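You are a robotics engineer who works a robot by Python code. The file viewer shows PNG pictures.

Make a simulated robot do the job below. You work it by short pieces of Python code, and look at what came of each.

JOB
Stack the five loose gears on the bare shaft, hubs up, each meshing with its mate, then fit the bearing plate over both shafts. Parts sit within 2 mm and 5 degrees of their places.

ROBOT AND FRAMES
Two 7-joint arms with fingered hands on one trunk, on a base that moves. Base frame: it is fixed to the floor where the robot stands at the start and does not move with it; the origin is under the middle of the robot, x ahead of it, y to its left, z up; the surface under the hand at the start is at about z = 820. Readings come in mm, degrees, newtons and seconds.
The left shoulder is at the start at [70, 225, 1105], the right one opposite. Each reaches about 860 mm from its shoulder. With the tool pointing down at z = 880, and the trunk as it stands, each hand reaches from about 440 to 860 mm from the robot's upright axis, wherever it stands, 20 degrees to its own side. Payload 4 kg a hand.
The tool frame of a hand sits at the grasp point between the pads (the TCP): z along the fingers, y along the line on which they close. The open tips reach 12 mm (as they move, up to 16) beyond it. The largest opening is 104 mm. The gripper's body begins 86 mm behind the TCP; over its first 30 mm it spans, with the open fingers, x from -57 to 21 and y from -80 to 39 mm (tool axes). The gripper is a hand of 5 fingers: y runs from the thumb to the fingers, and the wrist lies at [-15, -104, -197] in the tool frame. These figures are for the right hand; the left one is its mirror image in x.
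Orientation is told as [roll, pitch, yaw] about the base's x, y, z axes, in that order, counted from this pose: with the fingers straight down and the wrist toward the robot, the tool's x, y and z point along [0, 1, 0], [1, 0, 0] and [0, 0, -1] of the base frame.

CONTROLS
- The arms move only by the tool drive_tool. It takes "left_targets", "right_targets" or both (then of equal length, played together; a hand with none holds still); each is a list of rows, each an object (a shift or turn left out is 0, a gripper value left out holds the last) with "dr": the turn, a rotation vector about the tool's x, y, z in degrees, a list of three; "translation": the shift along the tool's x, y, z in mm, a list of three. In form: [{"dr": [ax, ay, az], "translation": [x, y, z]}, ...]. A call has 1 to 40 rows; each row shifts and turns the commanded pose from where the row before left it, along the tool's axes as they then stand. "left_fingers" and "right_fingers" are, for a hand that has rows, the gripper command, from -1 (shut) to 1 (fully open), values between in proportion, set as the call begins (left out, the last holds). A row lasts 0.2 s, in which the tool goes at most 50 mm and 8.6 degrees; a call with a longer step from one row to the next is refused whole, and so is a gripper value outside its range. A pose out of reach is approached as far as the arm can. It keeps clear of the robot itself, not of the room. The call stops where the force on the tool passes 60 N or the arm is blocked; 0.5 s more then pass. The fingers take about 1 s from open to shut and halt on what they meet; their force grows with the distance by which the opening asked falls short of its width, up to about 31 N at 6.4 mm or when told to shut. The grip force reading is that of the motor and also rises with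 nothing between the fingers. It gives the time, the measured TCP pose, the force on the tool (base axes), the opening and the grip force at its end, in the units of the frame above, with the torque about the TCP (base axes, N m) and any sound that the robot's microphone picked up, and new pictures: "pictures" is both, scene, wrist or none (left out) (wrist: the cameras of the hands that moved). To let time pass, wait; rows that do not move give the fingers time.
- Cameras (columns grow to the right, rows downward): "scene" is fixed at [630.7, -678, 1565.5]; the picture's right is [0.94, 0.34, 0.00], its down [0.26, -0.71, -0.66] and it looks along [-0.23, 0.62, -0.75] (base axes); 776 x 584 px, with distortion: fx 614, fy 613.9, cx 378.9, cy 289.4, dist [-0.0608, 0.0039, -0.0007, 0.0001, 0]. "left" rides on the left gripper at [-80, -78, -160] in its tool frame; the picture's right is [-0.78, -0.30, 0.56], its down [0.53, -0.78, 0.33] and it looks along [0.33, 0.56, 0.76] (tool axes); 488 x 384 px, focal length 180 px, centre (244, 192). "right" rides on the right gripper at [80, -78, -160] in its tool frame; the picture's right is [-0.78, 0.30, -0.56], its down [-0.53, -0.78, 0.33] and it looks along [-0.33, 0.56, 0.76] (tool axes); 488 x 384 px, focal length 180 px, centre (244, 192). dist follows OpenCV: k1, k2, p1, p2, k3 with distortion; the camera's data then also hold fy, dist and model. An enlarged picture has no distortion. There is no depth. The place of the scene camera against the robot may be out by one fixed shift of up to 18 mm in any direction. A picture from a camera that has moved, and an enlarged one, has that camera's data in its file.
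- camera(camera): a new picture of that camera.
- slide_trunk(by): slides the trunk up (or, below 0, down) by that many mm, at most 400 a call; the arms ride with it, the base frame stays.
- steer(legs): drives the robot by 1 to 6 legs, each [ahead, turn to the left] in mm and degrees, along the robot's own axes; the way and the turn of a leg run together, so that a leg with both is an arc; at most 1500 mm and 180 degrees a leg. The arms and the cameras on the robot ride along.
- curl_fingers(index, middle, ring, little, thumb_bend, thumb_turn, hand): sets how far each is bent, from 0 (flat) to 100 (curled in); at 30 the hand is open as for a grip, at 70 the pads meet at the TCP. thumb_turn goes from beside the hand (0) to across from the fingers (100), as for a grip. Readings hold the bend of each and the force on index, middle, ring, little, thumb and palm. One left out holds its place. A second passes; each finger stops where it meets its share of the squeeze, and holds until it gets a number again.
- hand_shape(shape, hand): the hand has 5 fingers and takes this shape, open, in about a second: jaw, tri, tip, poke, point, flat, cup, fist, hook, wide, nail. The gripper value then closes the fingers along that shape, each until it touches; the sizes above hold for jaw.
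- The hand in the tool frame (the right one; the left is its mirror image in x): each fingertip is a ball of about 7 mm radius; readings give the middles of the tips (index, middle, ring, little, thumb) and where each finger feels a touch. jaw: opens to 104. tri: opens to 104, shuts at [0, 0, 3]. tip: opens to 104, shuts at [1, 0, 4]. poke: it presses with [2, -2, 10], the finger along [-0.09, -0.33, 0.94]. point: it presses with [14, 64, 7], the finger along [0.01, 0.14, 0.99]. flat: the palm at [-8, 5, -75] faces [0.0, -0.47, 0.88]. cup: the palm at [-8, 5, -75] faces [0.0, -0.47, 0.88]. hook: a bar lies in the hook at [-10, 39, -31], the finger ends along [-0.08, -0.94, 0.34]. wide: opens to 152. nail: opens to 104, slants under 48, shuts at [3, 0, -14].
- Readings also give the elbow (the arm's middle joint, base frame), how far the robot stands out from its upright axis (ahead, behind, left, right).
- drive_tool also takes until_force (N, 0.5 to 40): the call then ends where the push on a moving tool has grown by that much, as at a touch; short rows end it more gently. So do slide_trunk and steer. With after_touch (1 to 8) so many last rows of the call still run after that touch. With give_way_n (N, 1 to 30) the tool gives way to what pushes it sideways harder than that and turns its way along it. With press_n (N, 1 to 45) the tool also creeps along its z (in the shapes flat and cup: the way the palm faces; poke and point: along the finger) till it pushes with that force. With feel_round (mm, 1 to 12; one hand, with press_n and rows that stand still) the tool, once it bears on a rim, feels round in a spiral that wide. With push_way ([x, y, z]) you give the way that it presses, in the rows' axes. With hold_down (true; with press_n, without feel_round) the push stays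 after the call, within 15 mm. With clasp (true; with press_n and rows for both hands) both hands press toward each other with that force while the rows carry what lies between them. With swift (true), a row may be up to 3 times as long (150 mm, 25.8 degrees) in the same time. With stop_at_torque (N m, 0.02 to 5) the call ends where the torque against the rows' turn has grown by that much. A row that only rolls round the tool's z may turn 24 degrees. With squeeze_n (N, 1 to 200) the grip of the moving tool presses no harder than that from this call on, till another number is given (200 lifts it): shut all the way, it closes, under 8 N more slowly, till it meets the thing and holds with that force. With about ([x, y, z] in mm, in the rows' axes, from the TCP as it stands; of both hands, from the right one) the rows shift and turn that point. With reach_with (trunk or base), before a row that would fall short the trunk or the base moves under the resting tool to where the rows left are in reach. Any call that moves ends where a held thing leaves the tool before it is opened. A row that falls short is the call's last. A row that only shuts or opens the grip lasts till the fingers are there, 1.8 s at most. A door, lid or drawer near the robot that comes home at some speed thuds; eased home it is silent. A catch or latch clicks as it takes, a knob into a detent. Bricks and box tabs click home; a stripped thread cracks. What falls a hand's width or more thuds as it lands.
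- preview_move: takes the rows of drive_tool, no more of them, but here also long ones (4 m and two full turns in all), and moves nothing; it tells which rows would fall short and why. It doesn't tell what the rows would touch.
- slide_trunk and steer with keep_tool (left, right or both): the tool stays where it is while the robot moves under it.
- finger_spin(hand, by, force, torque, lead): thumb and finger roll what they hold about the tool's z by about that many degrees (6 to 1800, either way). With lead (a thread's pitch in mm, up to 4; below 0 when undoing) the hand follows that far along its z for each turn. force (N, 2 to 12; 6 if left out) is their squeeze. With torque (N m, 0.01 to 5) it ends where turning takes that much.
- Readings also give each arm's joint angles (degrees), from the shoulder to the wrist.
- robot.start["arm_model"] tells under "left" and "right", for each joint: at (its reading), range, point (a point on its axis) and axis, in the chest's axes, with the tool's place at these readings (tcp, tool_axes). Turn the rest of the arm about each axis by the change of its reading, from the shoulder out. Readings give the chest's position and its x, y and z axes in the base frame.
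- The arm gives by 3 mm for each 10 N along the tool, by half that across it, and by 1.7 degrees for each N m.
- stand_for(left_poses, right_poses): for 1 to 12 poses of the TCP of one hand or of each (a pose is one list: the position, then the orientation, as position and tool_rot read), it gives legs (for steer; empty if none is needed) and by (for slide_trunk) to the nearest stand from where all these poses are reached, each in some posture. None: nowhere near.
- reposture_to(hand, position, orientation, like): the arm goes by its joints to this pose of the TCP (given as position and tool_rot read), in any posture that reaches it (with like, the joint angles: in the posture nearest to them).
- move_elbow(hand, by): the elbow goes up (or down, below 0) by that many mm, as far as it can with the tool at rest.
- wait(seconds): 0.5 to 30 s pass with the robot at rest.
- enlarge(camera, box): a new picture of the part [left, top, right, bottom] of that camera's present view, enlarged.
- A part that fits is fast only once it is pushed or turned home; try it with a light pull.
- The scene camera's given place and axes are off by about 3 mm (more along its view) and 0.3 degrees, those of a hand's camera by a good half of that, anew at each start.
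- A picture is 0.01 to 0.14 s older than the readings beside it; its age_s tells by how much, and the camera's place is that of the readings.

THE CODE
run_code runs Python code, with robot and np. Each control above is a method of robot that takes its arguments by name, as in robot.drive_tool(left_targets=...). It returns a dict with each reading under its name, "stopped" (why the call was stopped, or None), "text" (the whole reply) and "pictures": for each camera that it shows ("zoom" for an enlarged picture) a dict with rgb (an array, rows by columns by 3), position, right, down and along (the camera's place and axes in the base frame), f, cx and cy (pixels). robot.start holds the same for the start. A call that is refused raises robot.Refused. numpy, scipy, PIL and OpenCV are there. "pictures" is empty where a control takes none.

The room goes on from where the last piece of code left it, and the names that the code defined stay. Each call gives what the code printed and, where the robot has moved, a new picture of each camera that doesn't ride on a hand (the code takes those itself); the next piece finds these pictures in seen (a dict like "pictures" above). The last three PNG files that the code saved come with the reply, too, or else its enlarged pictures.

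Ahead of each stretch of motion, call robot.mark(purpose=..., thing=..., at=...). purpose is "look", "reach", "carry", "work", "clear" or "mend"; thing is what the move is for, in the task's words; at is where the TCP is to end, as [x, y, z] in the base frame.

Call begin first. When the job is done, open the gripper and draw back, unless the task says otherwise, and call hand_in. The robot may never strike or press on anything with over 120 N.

Request:
begin()

```text
The code runs in /workdir/runs/start0.
time: 0.0
left_position: [607.9, -53.0, 1181.4]
left_tool_rot: [0.0, 0.1, 0.0]
left_force: [0.7, -0.3, 0.1]
left_wrist_torque: [-0.03, -0.01, 0.01]
left_width: 103.8
left_grasp_force: 0.0
left_shape: jaw
left_bend: [30.0, 30.0, 30.0, 30.0, 30.0, 97.0]
left_finger forces: [0.0, 0.0, 0.0, 0.0, 0.0, 0.0]
left_fingertips: [[-6.1, 58.2, 2.9], [11.3, 59.8, 4.2], [28.3, 59.5, 0.6], [42.5, 57.0, -19.1], [-0.6, -59.0, 1.5]]
left_joint angles: [98.0, -10.2, -39.9, 59.0, 32.3, -112.1, 43.1]
left_elbow: [386.3, 153.9, 1162.9]
right_position: [402.0, -416.3, 1137.8]
right_tool_rot: [0.0, 0.0, 0.0]
right_force: [-0.2, 0.7, 0.0]
right_wrist_torque: [0.0, 0.02, -0.04]
right_width: 103.5
right_grasp_force: 0.1
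right_shape: jaw
right_bend: [30.0, 30.0, 30.0, 30.0, 30.0, 97.0]
right_finger forces: [0.0, 0.0, 0.0, 0.0, 0.0, 0.0]
right_fingertips: [[5.5, 57.6, 2.7], [-10.9, 58.3, 4.0], [-27.7, 58.9, 0.2], [-42.8, 57.0, -18.3], [0.3, -59.5, 1.2]]
right_joint angles: [29.7, 114.7, -1.2, 113.7, 109.7, -72.5, 22.0]
right_elbow: [21.4, -524.9, 1233.6]
trunk travel left (down, up): [-600.0, 340.0]
robot x, y, heading: [-3.7, 0.7, -0.1]
stands out: [684.0, 270.0, 308.0, 601.0]
chest position: [-0.2, -0.6, 1104.2]
chest axes: [[1.0, 0.0, -0.0002], [0.0, 1.0, 0.0002], [0.0002, -0.0002, 1.0]]
at 0 s; pictures: scene
```

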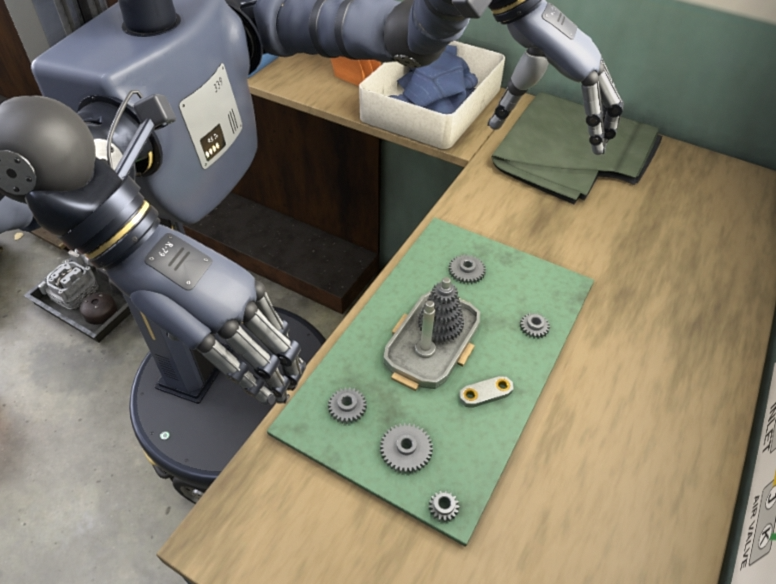

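```python
from PIL import Image
import json
print(robot.start.keys())
for k,v in robot.start['pictures'].items():
    print(k,{a:(b if a!='rgb' else b.shape) for a,b in v.items()})
print(robot.start['arm_model'])
z=robot.enlarge(camera='scene',box=[370,255,500,395])
print({a:(b if a!='rgb' else b.shape) for a,b in z['pictures']['zoom'].items()})
Z1=z['pictures']['zoom']
z=robot.enlarge(camera='scene',box=[310,370,530,535])
Z2=z['pictures']['zoom']
z=robot.enlarge(camera='scene',box=[430,240,570,350])
Z3=z['pictures']['zoom']
```

```text
dict_keys(['stopped', 'text', 'time', 'left_position', 'left_tool_rot', 'left_force', 'left_wrist_torque', 'left_width', 'left_grasp_force', 'left_shape', 'left_bend', 'left_finger forces', 'left_fingertips', 'left_joint angles', 'left_elbow', 'right_position', 'right_tool_rot', 'right_force', 'right_wrist_torque', 'right_width', 'right_grasp_force', 'right_shape', 'right_bend', 'right_finger forces', 'right_fingertips', 'right_joint angles', 'right_elbow', 'trunk travel left (down, up)', 'robot x, y, heading', 'stands out', 'chest position', 'chest axes', 'pictures', 'arm_model'])
scene {'position': array([ 630.7, -678. , 1565.5]), 'right': array([0.9391, 0.3436, 0.    ]), 'down': array([ 0.2587, -0.707 , -0.6581]), 'along': array([-0.2262,  0.6181, -0.7529]), 'f': 614.0, 'cx': 378.9, 'cy': 289.4, 'fy': 613.9, 'dist': array([-0.0608,  0.0039, -0.0007,  0.0001,  0.    ]), 'model': 'radial', 'age_s': 0.065, 'rgb': (584, 776, 3)}
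right {'position': array([ 325.5, -336.6, 1297.4]), 'right': array([ 0.296 , -0.7761,  0.5568]), 'down': array([-0.7764, -0.5351, -0.333 ]), 'along': array([ 0.5563, -0.3338, -0.761 ]), 'f': 180.5, 'cx': 244.0, 'cy': 192.0, 'age_s': 0.031, 'rgb': (384, 488, 3)}
left {'position': array([ 530.1, -133. , 1343. ]), 'right': array([-0.2966, -0.7762, -0.5563]), 'down': array([-0.7768,  0.535 , -0.3322]), 'along': array([ 0.5554,  0.3336, -0.7617]), 'f': 180.5, 'cx': 244.0, 'cy': 192.0, 'age_s': 0.037, 'rgb': (384, 488, 3)}
{'left': {'at': [97.96, -10.15, -39.92, 59.03, 32.33, -112.09, 43.05], 'range': [[-66.0, 170.0], [-23.0, 147.0], [-147.0, 147.0], [2.0, 144.0], [-164.0, 164.0], [-115.0, 115.0], [-172.0, 172.0]], 'point': [[69.8, 155.2, 0.0], [69.8, 225.2, 0.0], [166.3, 207.8, 13.5], [387.2, 154.5, 60.0], [437.3, 95.2, 124.9], [503.6, -38.0, 274.2], [536.7, -38.1, 230.3]], 'axis': [[0.0, -1.0, 0.0002], [-0.1387, 0.0002, 0.9903], [-0.9748, 0.1762, -0.1365], [-0.0448, -0.755, -0.6542], [-0.3143, 0.6322, -0.7082], [-0.545, -0.731, -0.4107], [-0.602, 0.0002, 0.7985]], 'slides': [False, False, False, False, False, False, False], 'tcp': [608.1, -53.1, 77.0], 'tool_axes': [[-0.0002, 1.0, -0.0004], [1.0, 0.0002, 0.0003], [0.0003, -0.0004, -1.0]]}, 'right': {'at': [29.68, 114.75, -1.21, 113.68, 109.69, -72.48, 21.99], 'range': [[-66.0, 170.0], [-23.0, 147.0], [-147.0, 147.0], [2.0, 144.0], [-164.0, 164.0], [-115.0, 115.0], [-172.0, 172.0]], 'point': [[69.8, -154.8, 0.1], [69.8, -224.8, 0.1], [49.3, -314.7, 36.2], [19.0, -524.6, 129.8], [110.2, -505.9, 169.3], [297.3, -430.7, 230.8], [330.4, -430.7, 186.9]], 'axis': [[0.0, -1.0, 0.0002], [-0.8687, -0.0001, -0.4953], [-0.2074, -0.9081, 0.3639], [-0.4313, 0.4187, 0.7991], [0.8874, 0.3567, 0.2921], [0.2985, -0.9274, 0.2255], [0.6021, -0.0003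, -0.7984]], 'slides': [False, False, False, False, False, False, False], 'tcp': [401.8, -415.8, 33.6], 'tool_axes': [[0.0004, 1.0, -0.0001], [1.0, -0.0004, 0.0004], [0.0004, -0.0001, -1.0]]}}
{'position': array([ 630.7, -678. , 1565.5]), 'right': array([0.9391, 0.3436, 0.    ]), 'down': array([ 0.2587, -0.707 , -0.6581]), 'along': array([-0.2262,  0.6181, -0.7529]), 'f': 2549.1, 'cx': 154.0, 'cy': 142.8, 'age_s': 0.065, 'rgb': (584, 776, 3)}
at 0 s; pictures: 002_zoom.png, 003_zoom.png, 004_zoom.png
```

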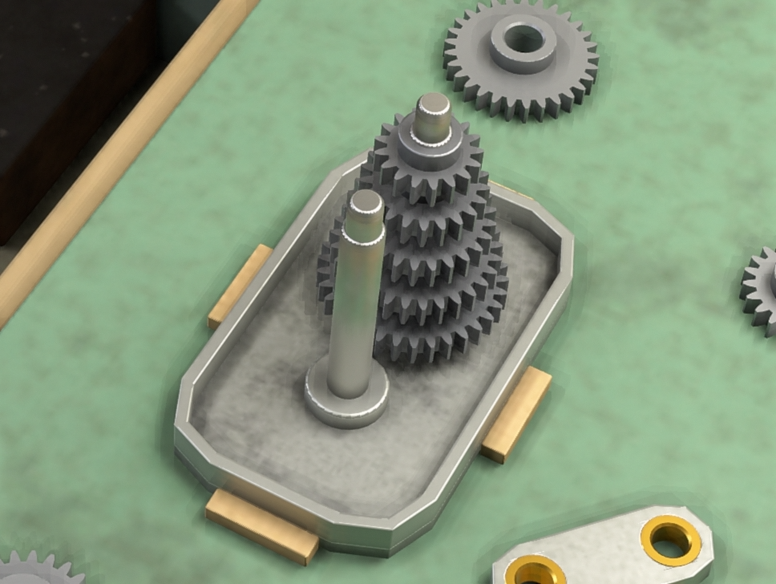

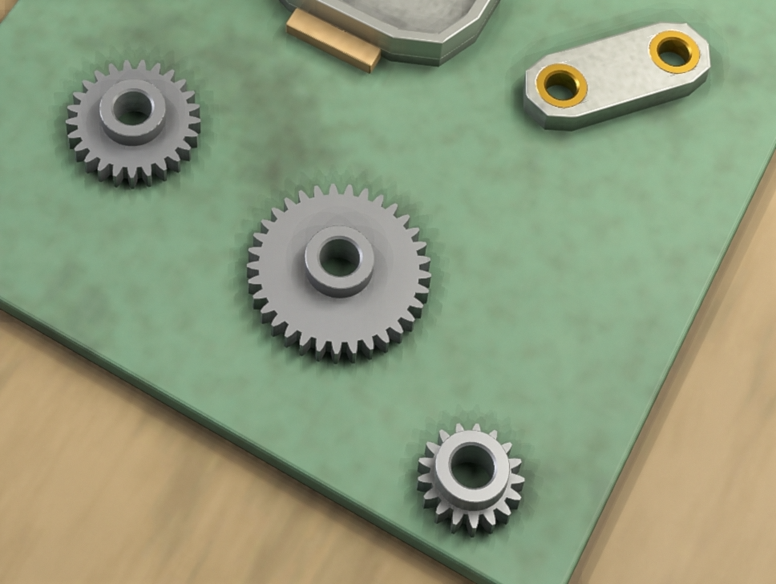

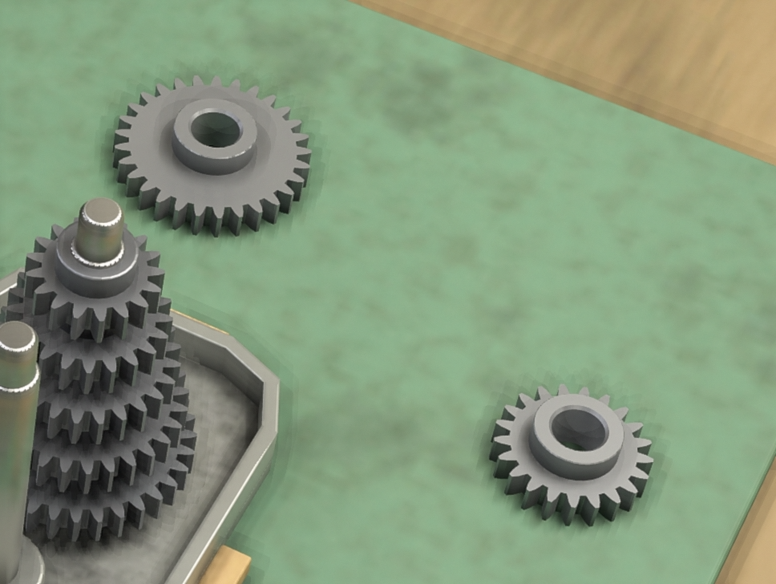

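```python
def save(p,name,scale=1):
    im=Image.fromarray(p['rgb'] if isinstance(p,dict) else p)
    if scale!=1: im=im.resize((int(im.width*scale),int(im.height*scale)),Image.LANCZOS)
    im.save(name)
L0=robot.camera(camera='left')['pictures']['left']
R0=robot.camera(camera='right')['pictures']['right']
save(L0,'l0.png',2);save(R0,'r0.png',2)
```

```text
at 0 s; pictures: l0.png, r0.png
```

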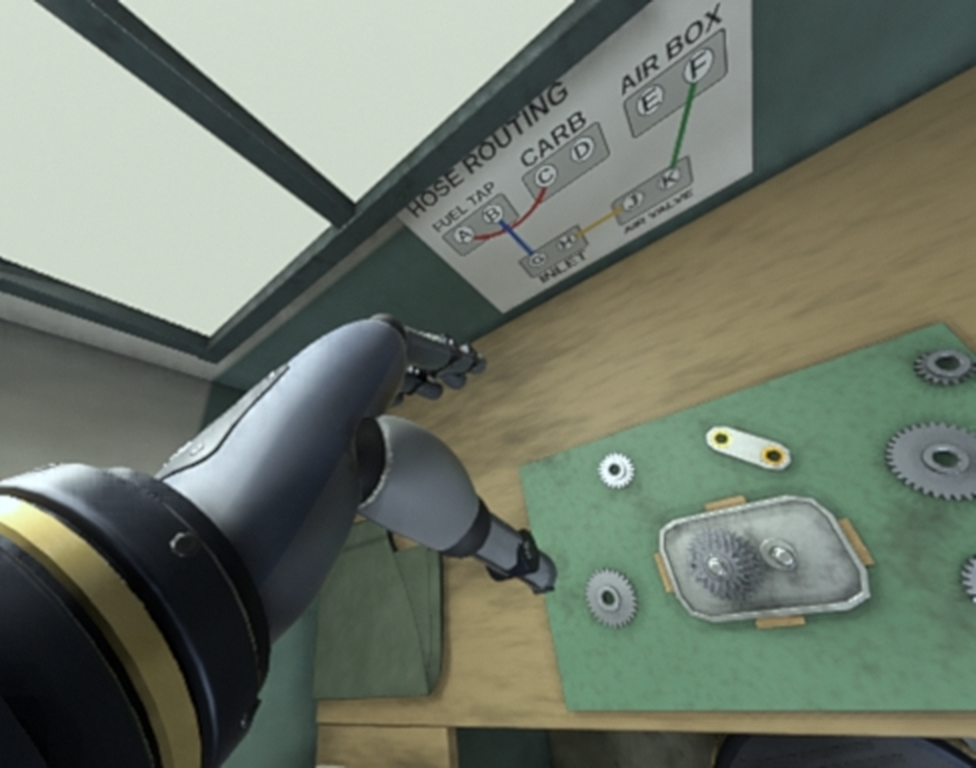

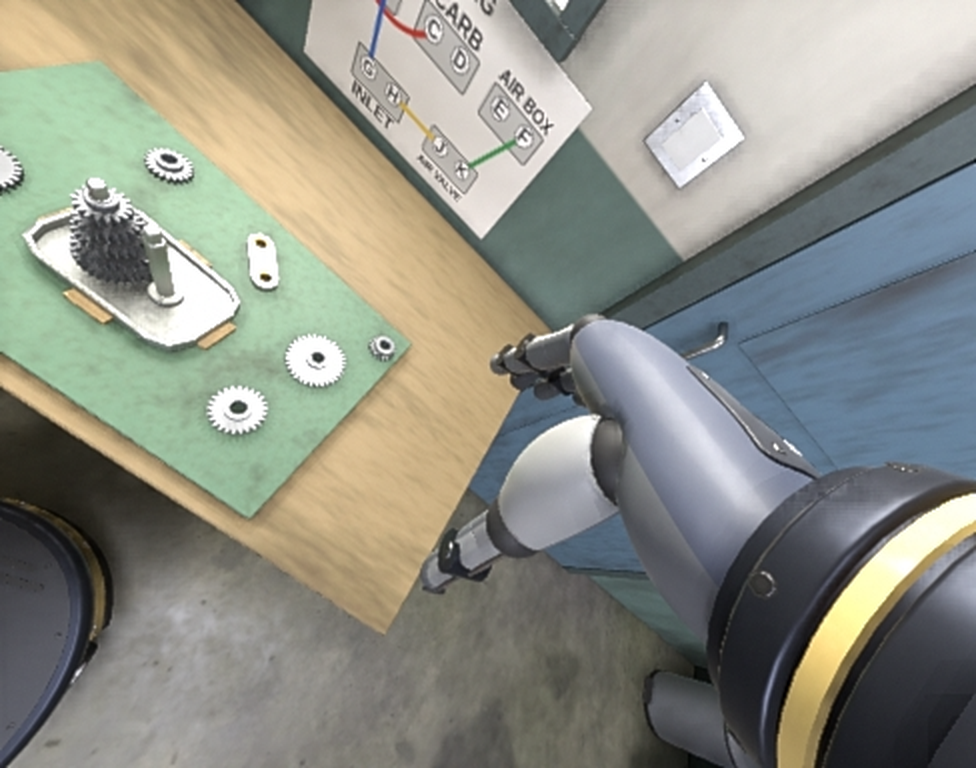

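```python
def zoom(cam,cx,cy,w,name=None):
    W,H=(776,584) if cam=='scene' else (488,384)
    h=w*H/W
    b=[cx-w/2,cy-h/2,cx+w/2,cy+h/2]
    if b[0]<0: b[2]-=b[0]; b[0]=0
    if b[1]<0: b[3]-=b[1]; b[1]=0
    if b[2]>W: b[0]-=b[2]-W; b[2]=W
    if b[3]>H: b[1]-=b[3]-H; b[3]=H
    p=robot.enlarge(camera=cam,box=[int(round(x)) for x in b])['pictures']['zoom']
    if name: save(p,name)
    return p
LZ1=zoom('left',378,280,120)
RZ1=zoom('right',65,125,130)
print({a:(b if a!='rgb' else b.shape) for a,b in LZ1.items()})
print({a:(b if a!='rgb' else b.shape) for a,b in RZ1.items()})
save(LZ1,'a.png',2);save(RZ1,'b.png',2)
```

```text
{'position': array([ 530.1, -133. , 1343. ]), 'right': array([-0.2966, -0.7762, -0.5563]), 'down': array([-0.7768,  0.535 , -0.3322]), 'along': array([ 0.5554,  0.3336, -0.7617]), 'f': 734.2, 'cx': -300.9, 'cy': -165.9, 'age_s': 0.037, 'rgb': (384, 488, 3)}
{'position': array([ 325.5, -336.6, 1297.4]), 'right': array([ 0.296 , -0.7761,  0.5568]), 'down': array([-0.7764, -0.5351, -0.333 ]), 'along': array([ 0.5563, -0.3338, -0.761 ]), 'f': 677.7, 'cx': 915.9, 'cy': 443.5, 'age_s': 0.031, 'rgb': (384, 488, 3)}
at 0 s; pictures: a.png, b.png
```

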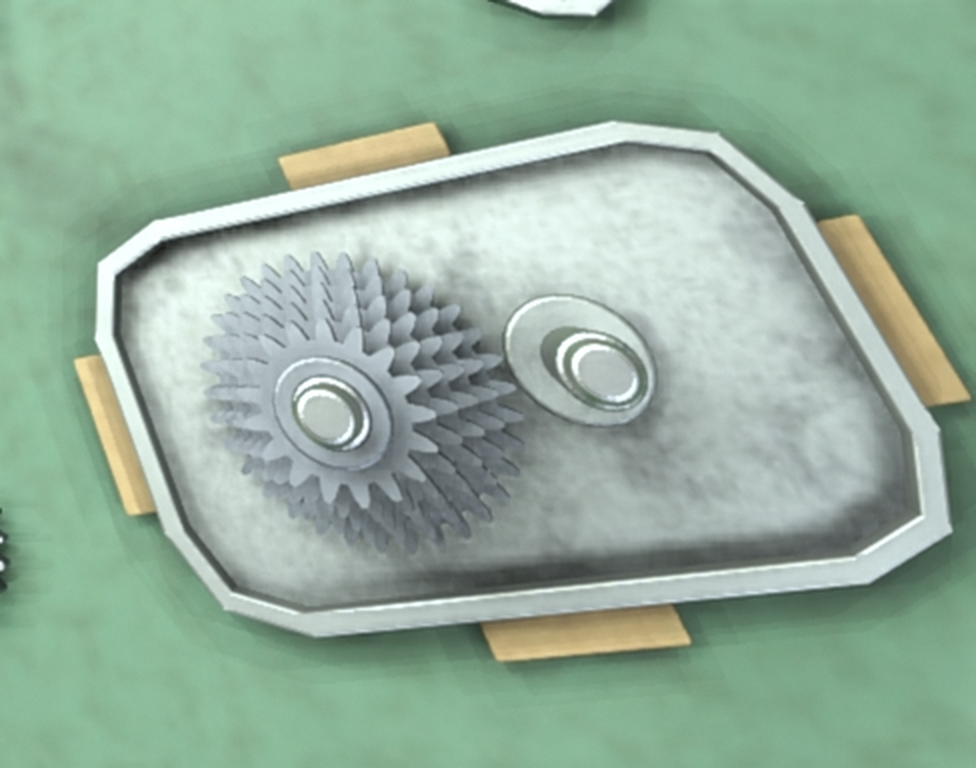

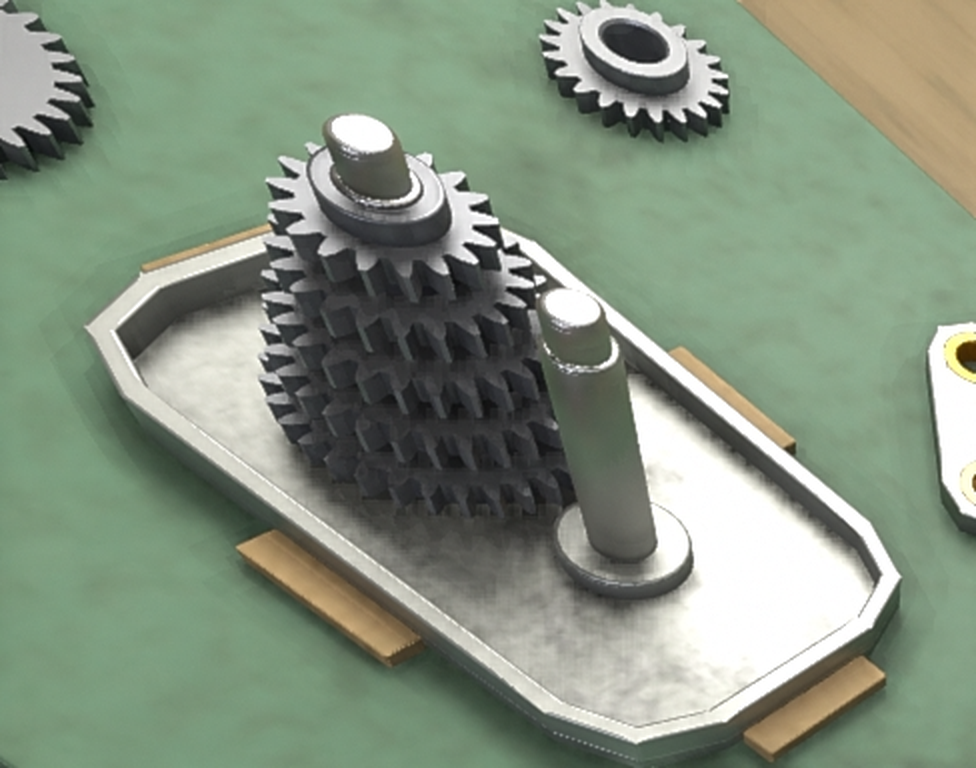

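```python
S={}
S['box']=zoom('scene',435,320,130)
S['g16']=zoom('scene',445,505,130)
S['g35']=zoom('scene',380,430,130)
S['plate']=zoom('scene',500,360,130)
S['g28']=zoom('scene',467,280,130)
for k in ['box','g16','g35']: save(S[k],f's_{k}.png',1.5)
```

```text
at 0 s; pictures: s_box.png, s_g16.png, s_g35.png
```

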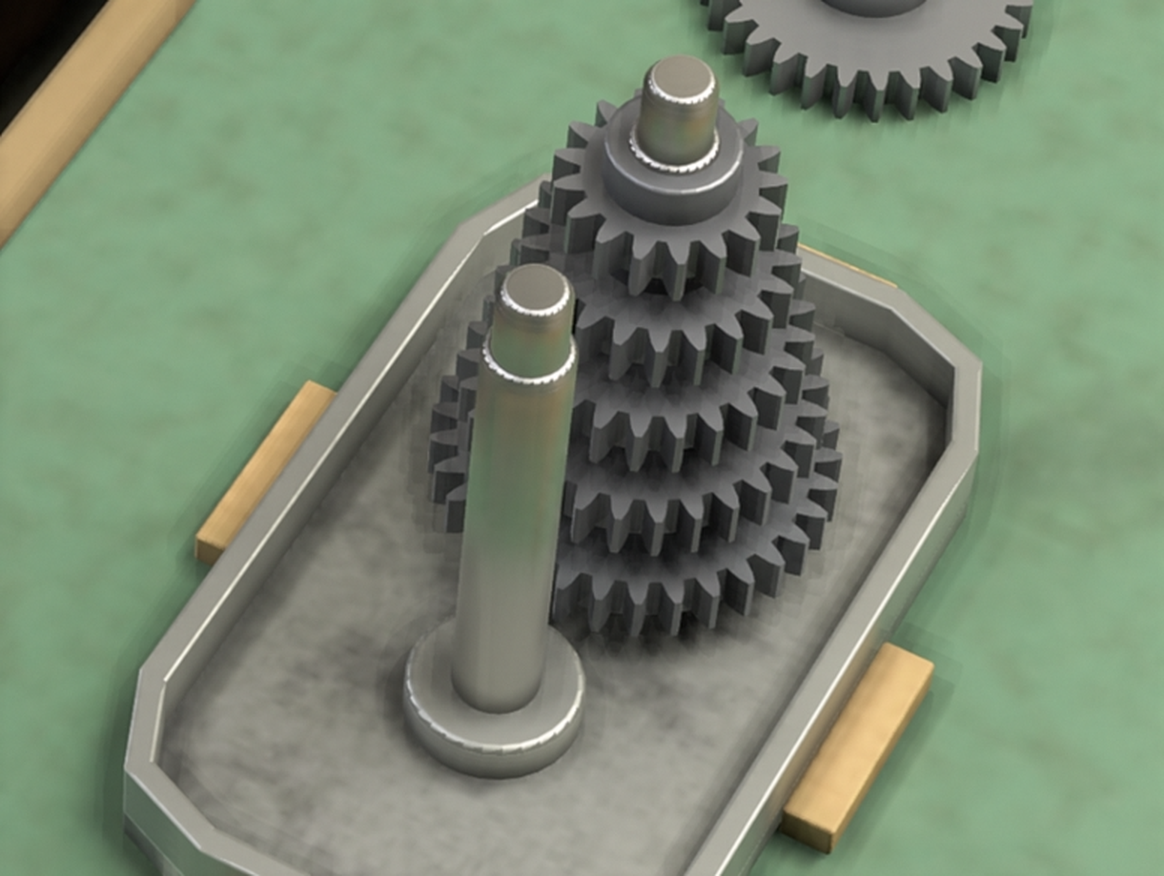

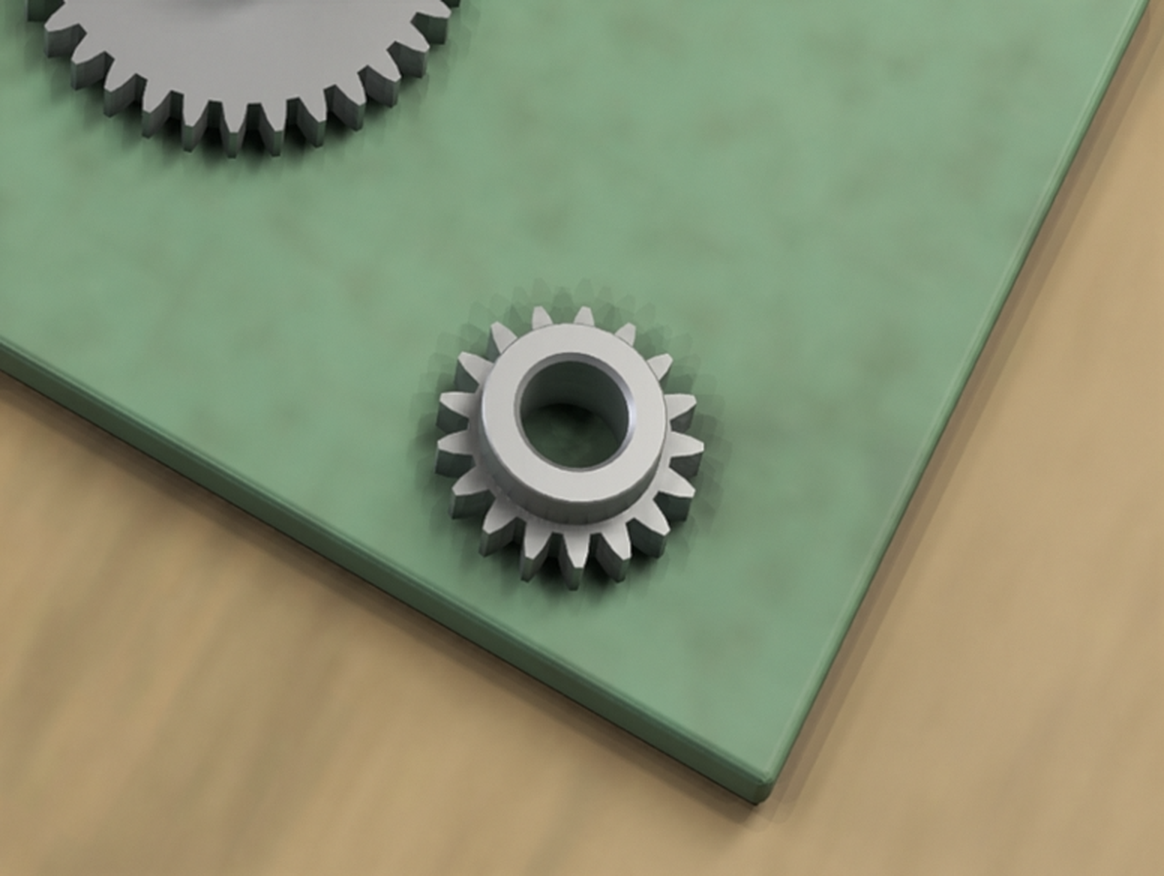

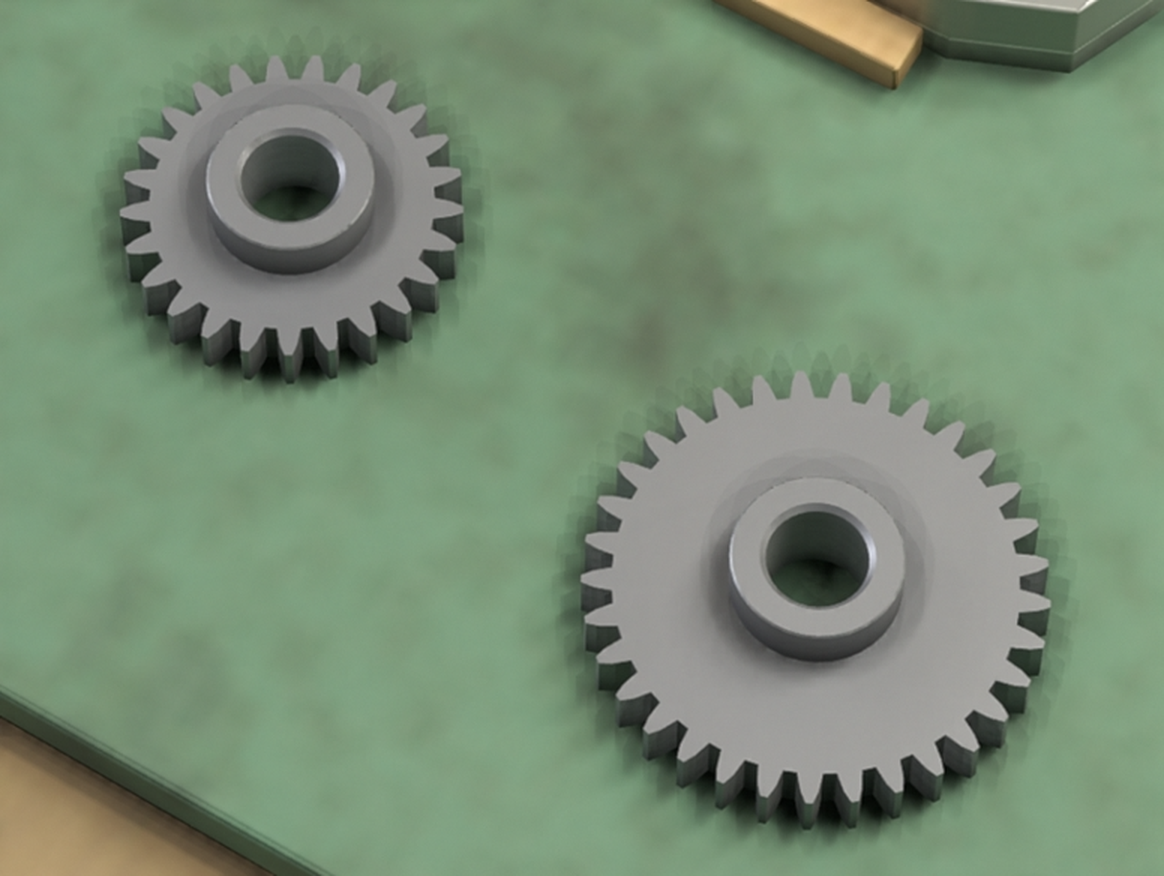

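```python
for k in ['plate','g28']: save(S[k],f's_{k}.png',1.5)
```

```text
at 0 s; pictures: s_plate.png, s_g28.png
```

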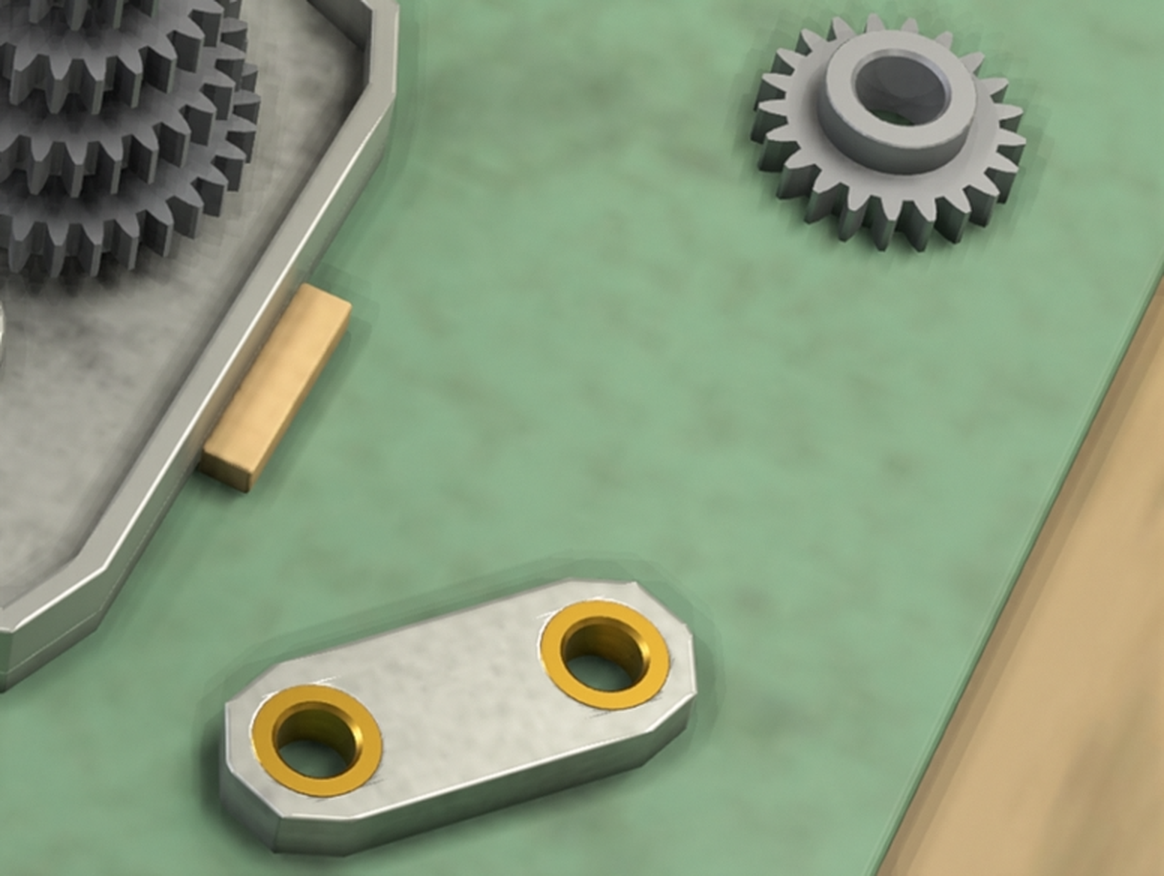

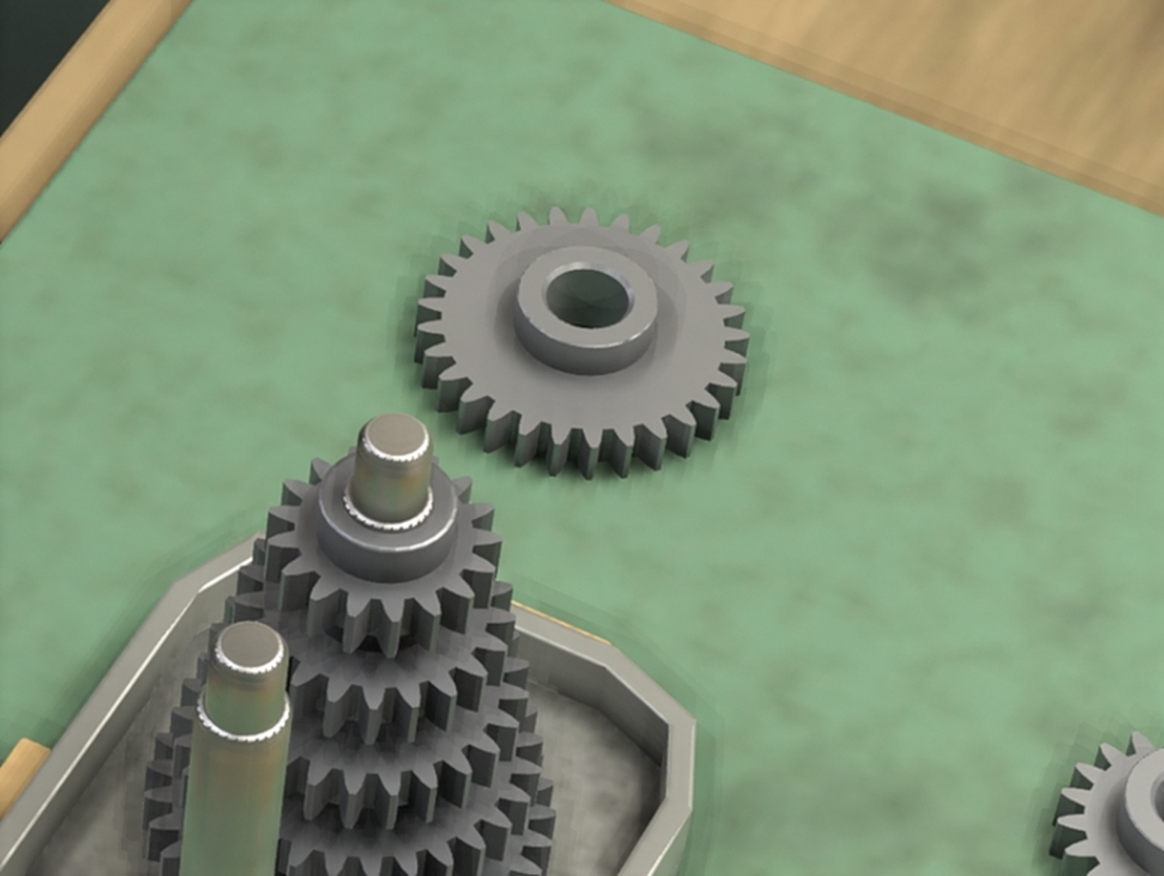

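```python
L={}
L['box']=zoom('left',375,278,82)
L['g35']=zoom('left',447,215,100)
L['plate']=zoom('left',345,232,110)
L['g28']=zoom('left',300,275,110)
for k in ['box','g35','plate']: save(L[k],f'l_{k}.png',2)
```

```text
at 0 s; pictures: l_box.png, l_g35.png, l_plate.png
```

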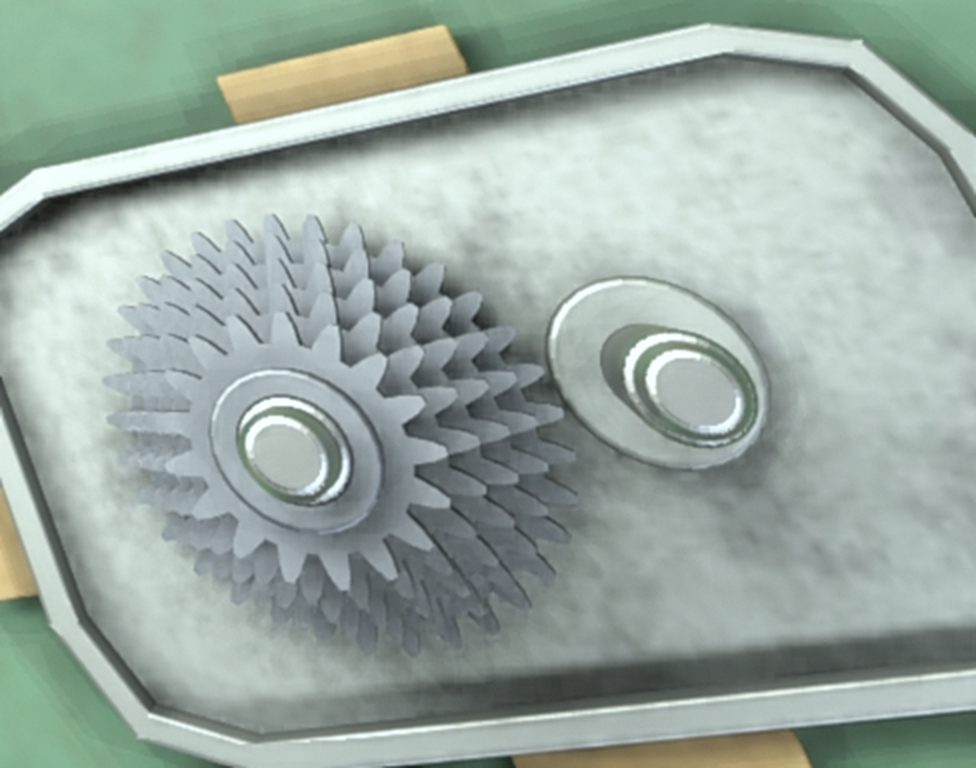

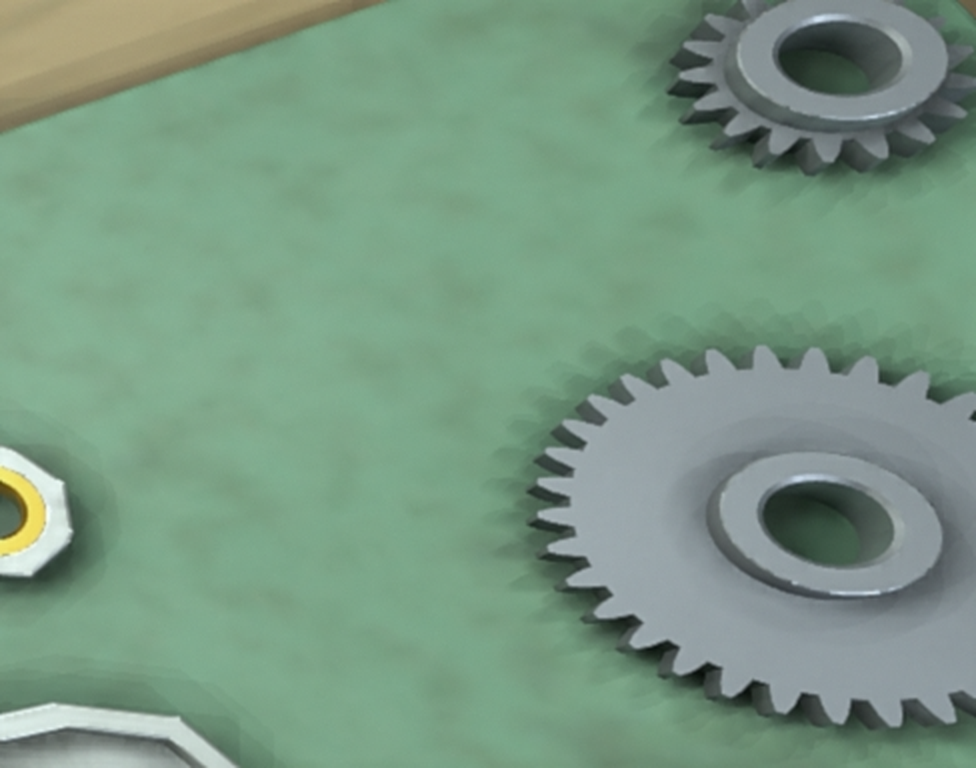

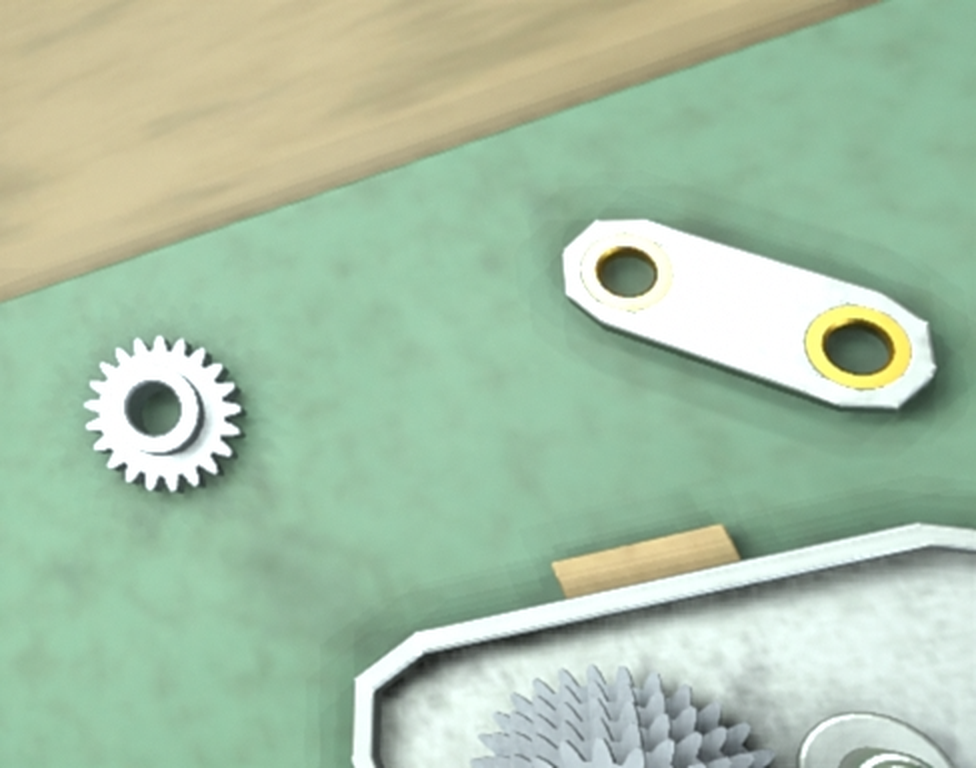

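```python
R={}
R['box']=zoom('right',66,120,82)
R['g35']=zoom('right',155,190,110)
R['plate']=zoom('right',110,110,100)
save(L['g28'],'l_g28.png',2)
for k in ['g35','plate']: save(R[k],f'r_{k}.png',2)
```

```text
at 0 s; pictures: l_g28.png, r_g35.png, r_plate.png
```

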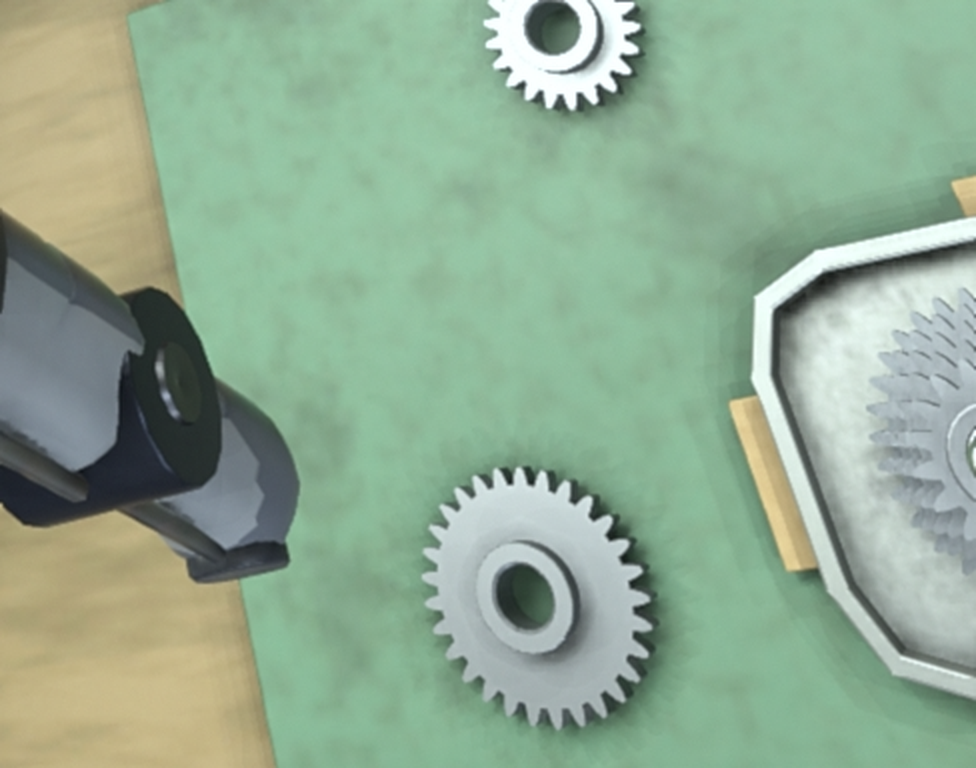

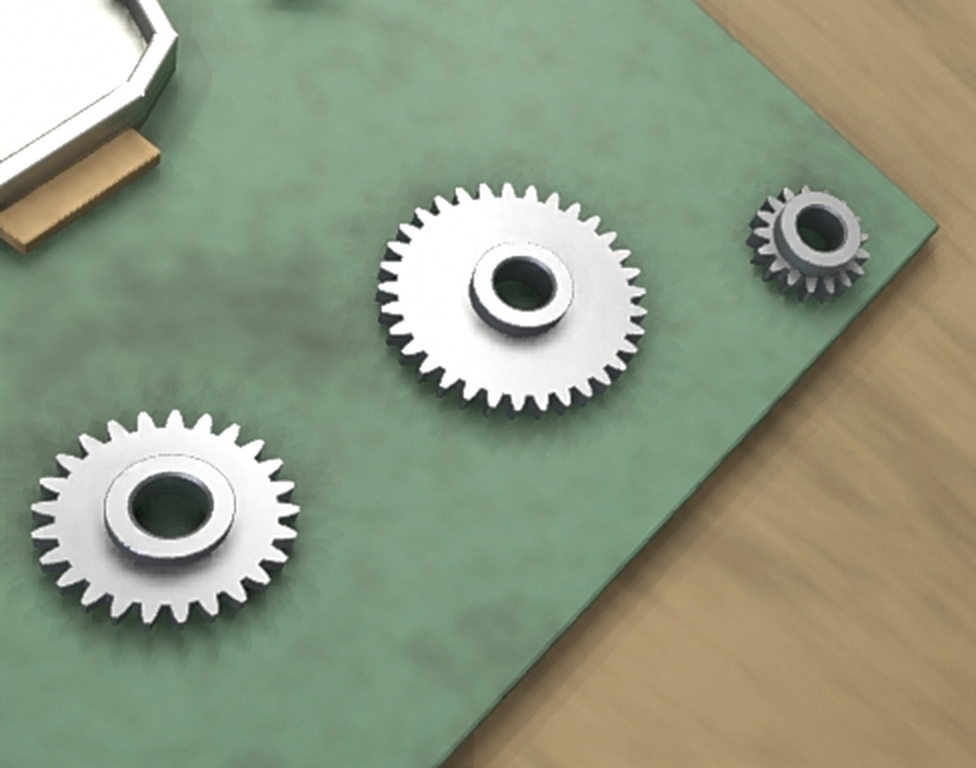

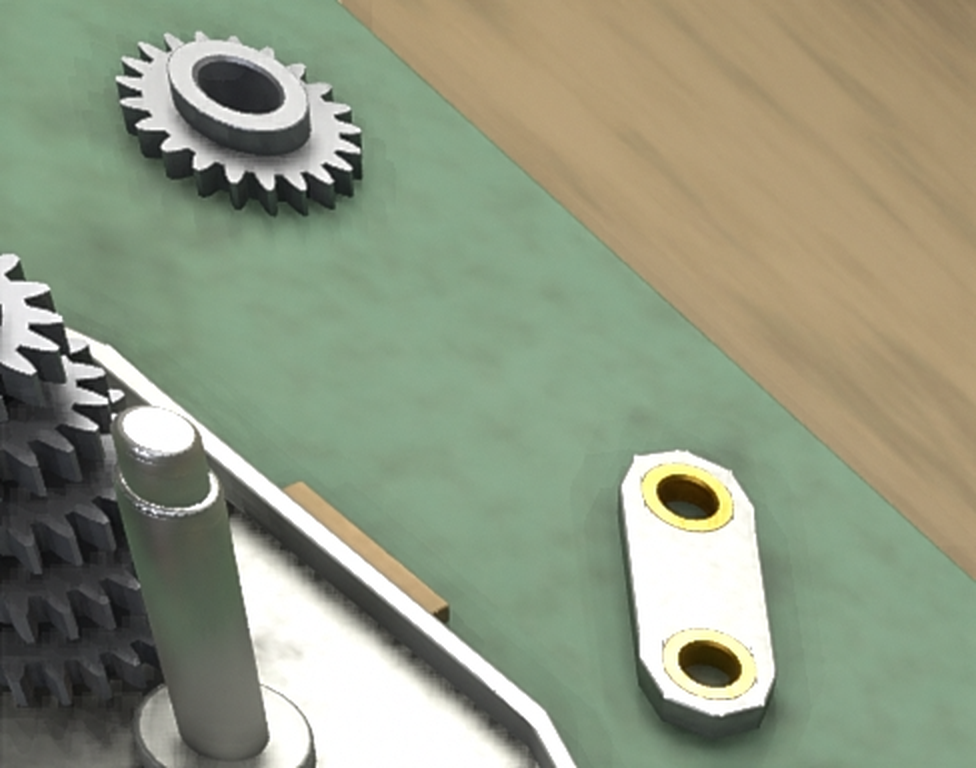

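```python
from scipy.spatial.transform import Rotation as Rot
from scipy.optimize import least_squares
import cv2
def camR(p): 
    M=np.array([p['right'],p['down'],p['along']],float)
    U,_,Vt=np.linalg.svd(M); return U@Vt
def proj(p,X,corr=None):
    X=np.atleast_2d(X); Rm=camR(p); c=np.array(p['position'],float)
    if corr is not None:
        c=c+Rm.T@corr[:3]; Rm=Rot.from_rotvec(np.radians(corr[3:6])).as_matrix()@Rm
    Y=(X-c)@Rm.T
    return np.c_[p['f']*Y[:,0]/Y[:,2]+p['cx'],p['f']*Y[:,1]/Y[:,2]+p['cy']]
def ray(p,uv,corr=None):
    Rm=camR(p); c=np.array(p['position'],float)
    if corr is not None:
        c=c+Rm.T@corr[:3]; Rm=Rot.from_rotvec(np.radians(corr[3:6])).as_matrix()@Rm
    d=Rm.T@np.array([(uv[0]-p['cx'])/p['f'],(uv[1]-p['cy'])/p['f'],1]); return c,d/np.linalg.norm(d)
def onz(p,uv,z,corr=None):
    c,d=ray(p,uv,corr); return c+d*(z-c[2])/d[2]
obs=[('g17','s',S['g16'],(574.5,412),1.5),('g25','s',S['g35'],(290,176.5),1.5),('g34','s',S['g35'],(817.5,556.5),1.5),
('g21','s',S['plate'],(901,87.5),1.5),('g30','s',S['g28'],(588,296),1.5),('h1','s',S['plate'],(317,740.5),1.5),('h2','s',S['plate'],(604.5,655),1.5),
('A','s',S['box'],(535,288),1.5),('B','s',S['box'],(681,77),1.5),
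('A','l',L['box'],(695,390),2),('B','l',L['box'],(287,455),2),('g17','l',L['g35'],(842,56),2),('g34','l',L['g35'],(831,523.5),2),
('g21','l',L['plate'],(153,408.5),2),('h2','l',L['plate'],(626.5,271.5),2),('h1','l',L['plate'],(858.5,347),2),('g30','l',L['g28'],(524,597),2),
('g25','r',R['g35'],(170,506),2),('g34','r',R['g35'],(524,284),2),('g17','r',R['g35'],(822,227),2),
('g21','r',R['plate'],(238,85),2),('h2','r',R['plate'],(688,496.5),2),('h1','r',R['plate'],(710,663.5),2),('A','r',R['plate'],(159,432),2),('B','r',RZ1,(361,133),2)]
names=['g17','g21','g25','g30','g34','h1','h2','A','B']
def unpack(x):
    P={n:x[3*i:3*i+3] for i,n in enumerate(names)}
    o=3*len(names)
    C={k:x[o+6*i:o+6*i+6] for i,k in enumerate('slr')}
    return P,C
def res(x):
    P,C=unpack(x); r=[]
    for n,k,p,uv,s in obs:
        r+=list((proj(p,P[n],C[k])[0]-np.array(uv)/s)/0.7)
    r+=list(C['s'][:3]/10)+list(C['s'][3:]/0.25)
    for k in 'lr': r+=list(C[k][:3]/1.5)+list(C[k][3:]/0.2)
    return np.array(r)
x0=np.zeros(3*len(names)+18)
for i,n in enumerate(names):
    o=[o for o in obs if o[0]==n][0]
    x0[3*i:3*i+3]=onz(o[2],np.array(o[3])/o[4],940 if n in 'AB' else 840)
sol=least_squares(res,x0)
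P,C=unpack(sol.x)
np.set_printoptions(precision=2,suppress=True,linewidth=150)
for n in names: print(n,P[n])
print(C); print(sol.fun)
print(np.linalg.norm(P['A']-P['B']),np.linalg.norm(P['h1']-P['h2']))
```

```text
g17 [ 607.06 -364.92  850.21]
g21 [658.75 -42.92 849.84]
g25 [ 440.51 -272.23  849.04]
g30 [530.08  36.02 850.6 ]
g34 [ 537.8  -305.35  849.94]
h1 [ 597.05 -200.57  844.33]
h2 [ 636.09 -169.26  844.22]
A [ 514.18 -146.49  947.29]
B [522.97 -97.27 947.48]
{'s': array([  4.22, -15.49,  -8.22,  -0.16,  -0.01,   0.15]), 'l': array([ 1.24, -0.19,  1.51, -0.03,  0.17, -0.01]), 'r': array([ 0.28, -0.17, -1.58,  0.09, -0.06,  0.03])}
[ 0.32 -0.06 -0.05  0.04 -0.69 -0.05 -0.04  0.05 -0.08 -0.    0.   -0.09  0.39 -0.24  0.06  0.44  0.09 -0.11  0.25 -0.01  0.07 -0.1   0.21  0.19
 -0.5  -0.28 -0.02 -0.08  0.29  0.32 -0.15  0.17 -0.08 -0.1  -0.04 -0.13  0.51 -0.34 -0.04  0.39 -0.05 -0.07  0.12  0.54  0.31  0.17 -0.41 -0.54
 -0.11  0.22  0.42 -1.55 -0.82 -0.63 -0.02  0.59  0.83 -0.13  1.01 -0.16  0.84 -0.03  0.19 -0.11 -1.05  0.44 -0.28  0.14]
49.99759296024398 50.04545872374538
at 0 s; pictures: none, as the robot has not moved
```

```python
from scipy.ndimage import map_coordinates, gaussian_filter
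def samp(p,X,corr=None,img=None):
    uv=proj(p,X,corr)-0.5
    if img is None: img=p['rgb'].astype(float)
    if img.ndim==2: return map_coordinates(img,[uv[:,1],uv[:,0]],order=1,mode='nearest')
    return np.stack([map_coordinates(img[...,c],[uv[:,1],uv[:,0]],order=1,mode='nearest') for c in range(3)],-1)
def rectify(p,c,z,half=40,ppm=8,corr=None):
    n=int(2*half*ppm); g=(np.arange(n)+.5)/ppm-half
    # picture: up = +x, left = +y
    X=np.stack([c[0]-g[:,None]+0*g[None,:],c[1]-g[None,:]+0*g[:,None],np.full((n,n),z)],-1).reshape(-1,3)
    return samp(p,X,corr).reshape(n,n,3).clip(0,255).astype(np.uint8)
def circ(c,r,z,n=180):
    t=np.linspace(0,2*np.pi,n,endpoint=False); return np.c_[c[0]+r*np.cos(t),c[1]+r*np.sin(t),np.full(n,z)]
def harm(p,c,z,r,N,corr,n=720,arc=None):
    t=np.linspace(0,2*np.pi,n,endpoint=False)
    v=samp(p,circ(c,r,z,n),corr); v=v[:,2]+v[:,0]-v[:,1]
    if arc is not None:
        w=np.cos(t-np.radians(arc[0]))>np.cos(np.radians(arc[1])); v=v[w];t=t[w]
    v=v-v.mean()
    h=(v*np.exp(1j*N*t)).mean()
    return abs(h),np.degrees(np.angle(h))/N
SV={'g17':'g16','g21':'plate','g25':'g35','g30':'g28','g34':'g35'}
for n,k in SV.items():
    N0=int(n[1:]); best=[]
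    for N in range(N0-2,N0+3):
        for dz in np.arange(4,12,0.25):
            a,ph=harm(S[k],P[n],P[n][2]-dz,N0+0.3,N,C['s']); best.append((a,N,dz,ph))
    print(n,max(best))
ims=[rectify(S[k],P[n],P[n][2]-8,half=38,ppm=5,corr=C['s']) for n,k in SV.items()]
ims.append(rectify(S['plate'],(P['h1']+P['h2'])/2,P['h1'][2],half=38,ppm=5,corr=C['s']))
save(np.vstack([np.hstack(ims[:3]),np.hstack(ims[3:])]),'rect.png')
```

```text
g17 (np.float64(37.43241889950964), 17, np.float64(8.0), np.float64(-6.716101816086898))
g21 (np.float64(31.067212209850666), 21, np.float64(8.0), np.float64(6.156298207650585))
g25 (np.float64(25.7861634595749), 25, np.float64(7.75), np.float64(2.9457866903350607))
g30 (np.float64(16.986353382738635), 29, np.float64(7.75), np.float64(2.9859019440003407))
g34 (np.float64(22.797984065208674), 33, np.float64(8.0), np.float64(3.3804273432077423))
at 0 s; pictures: rect.png
```

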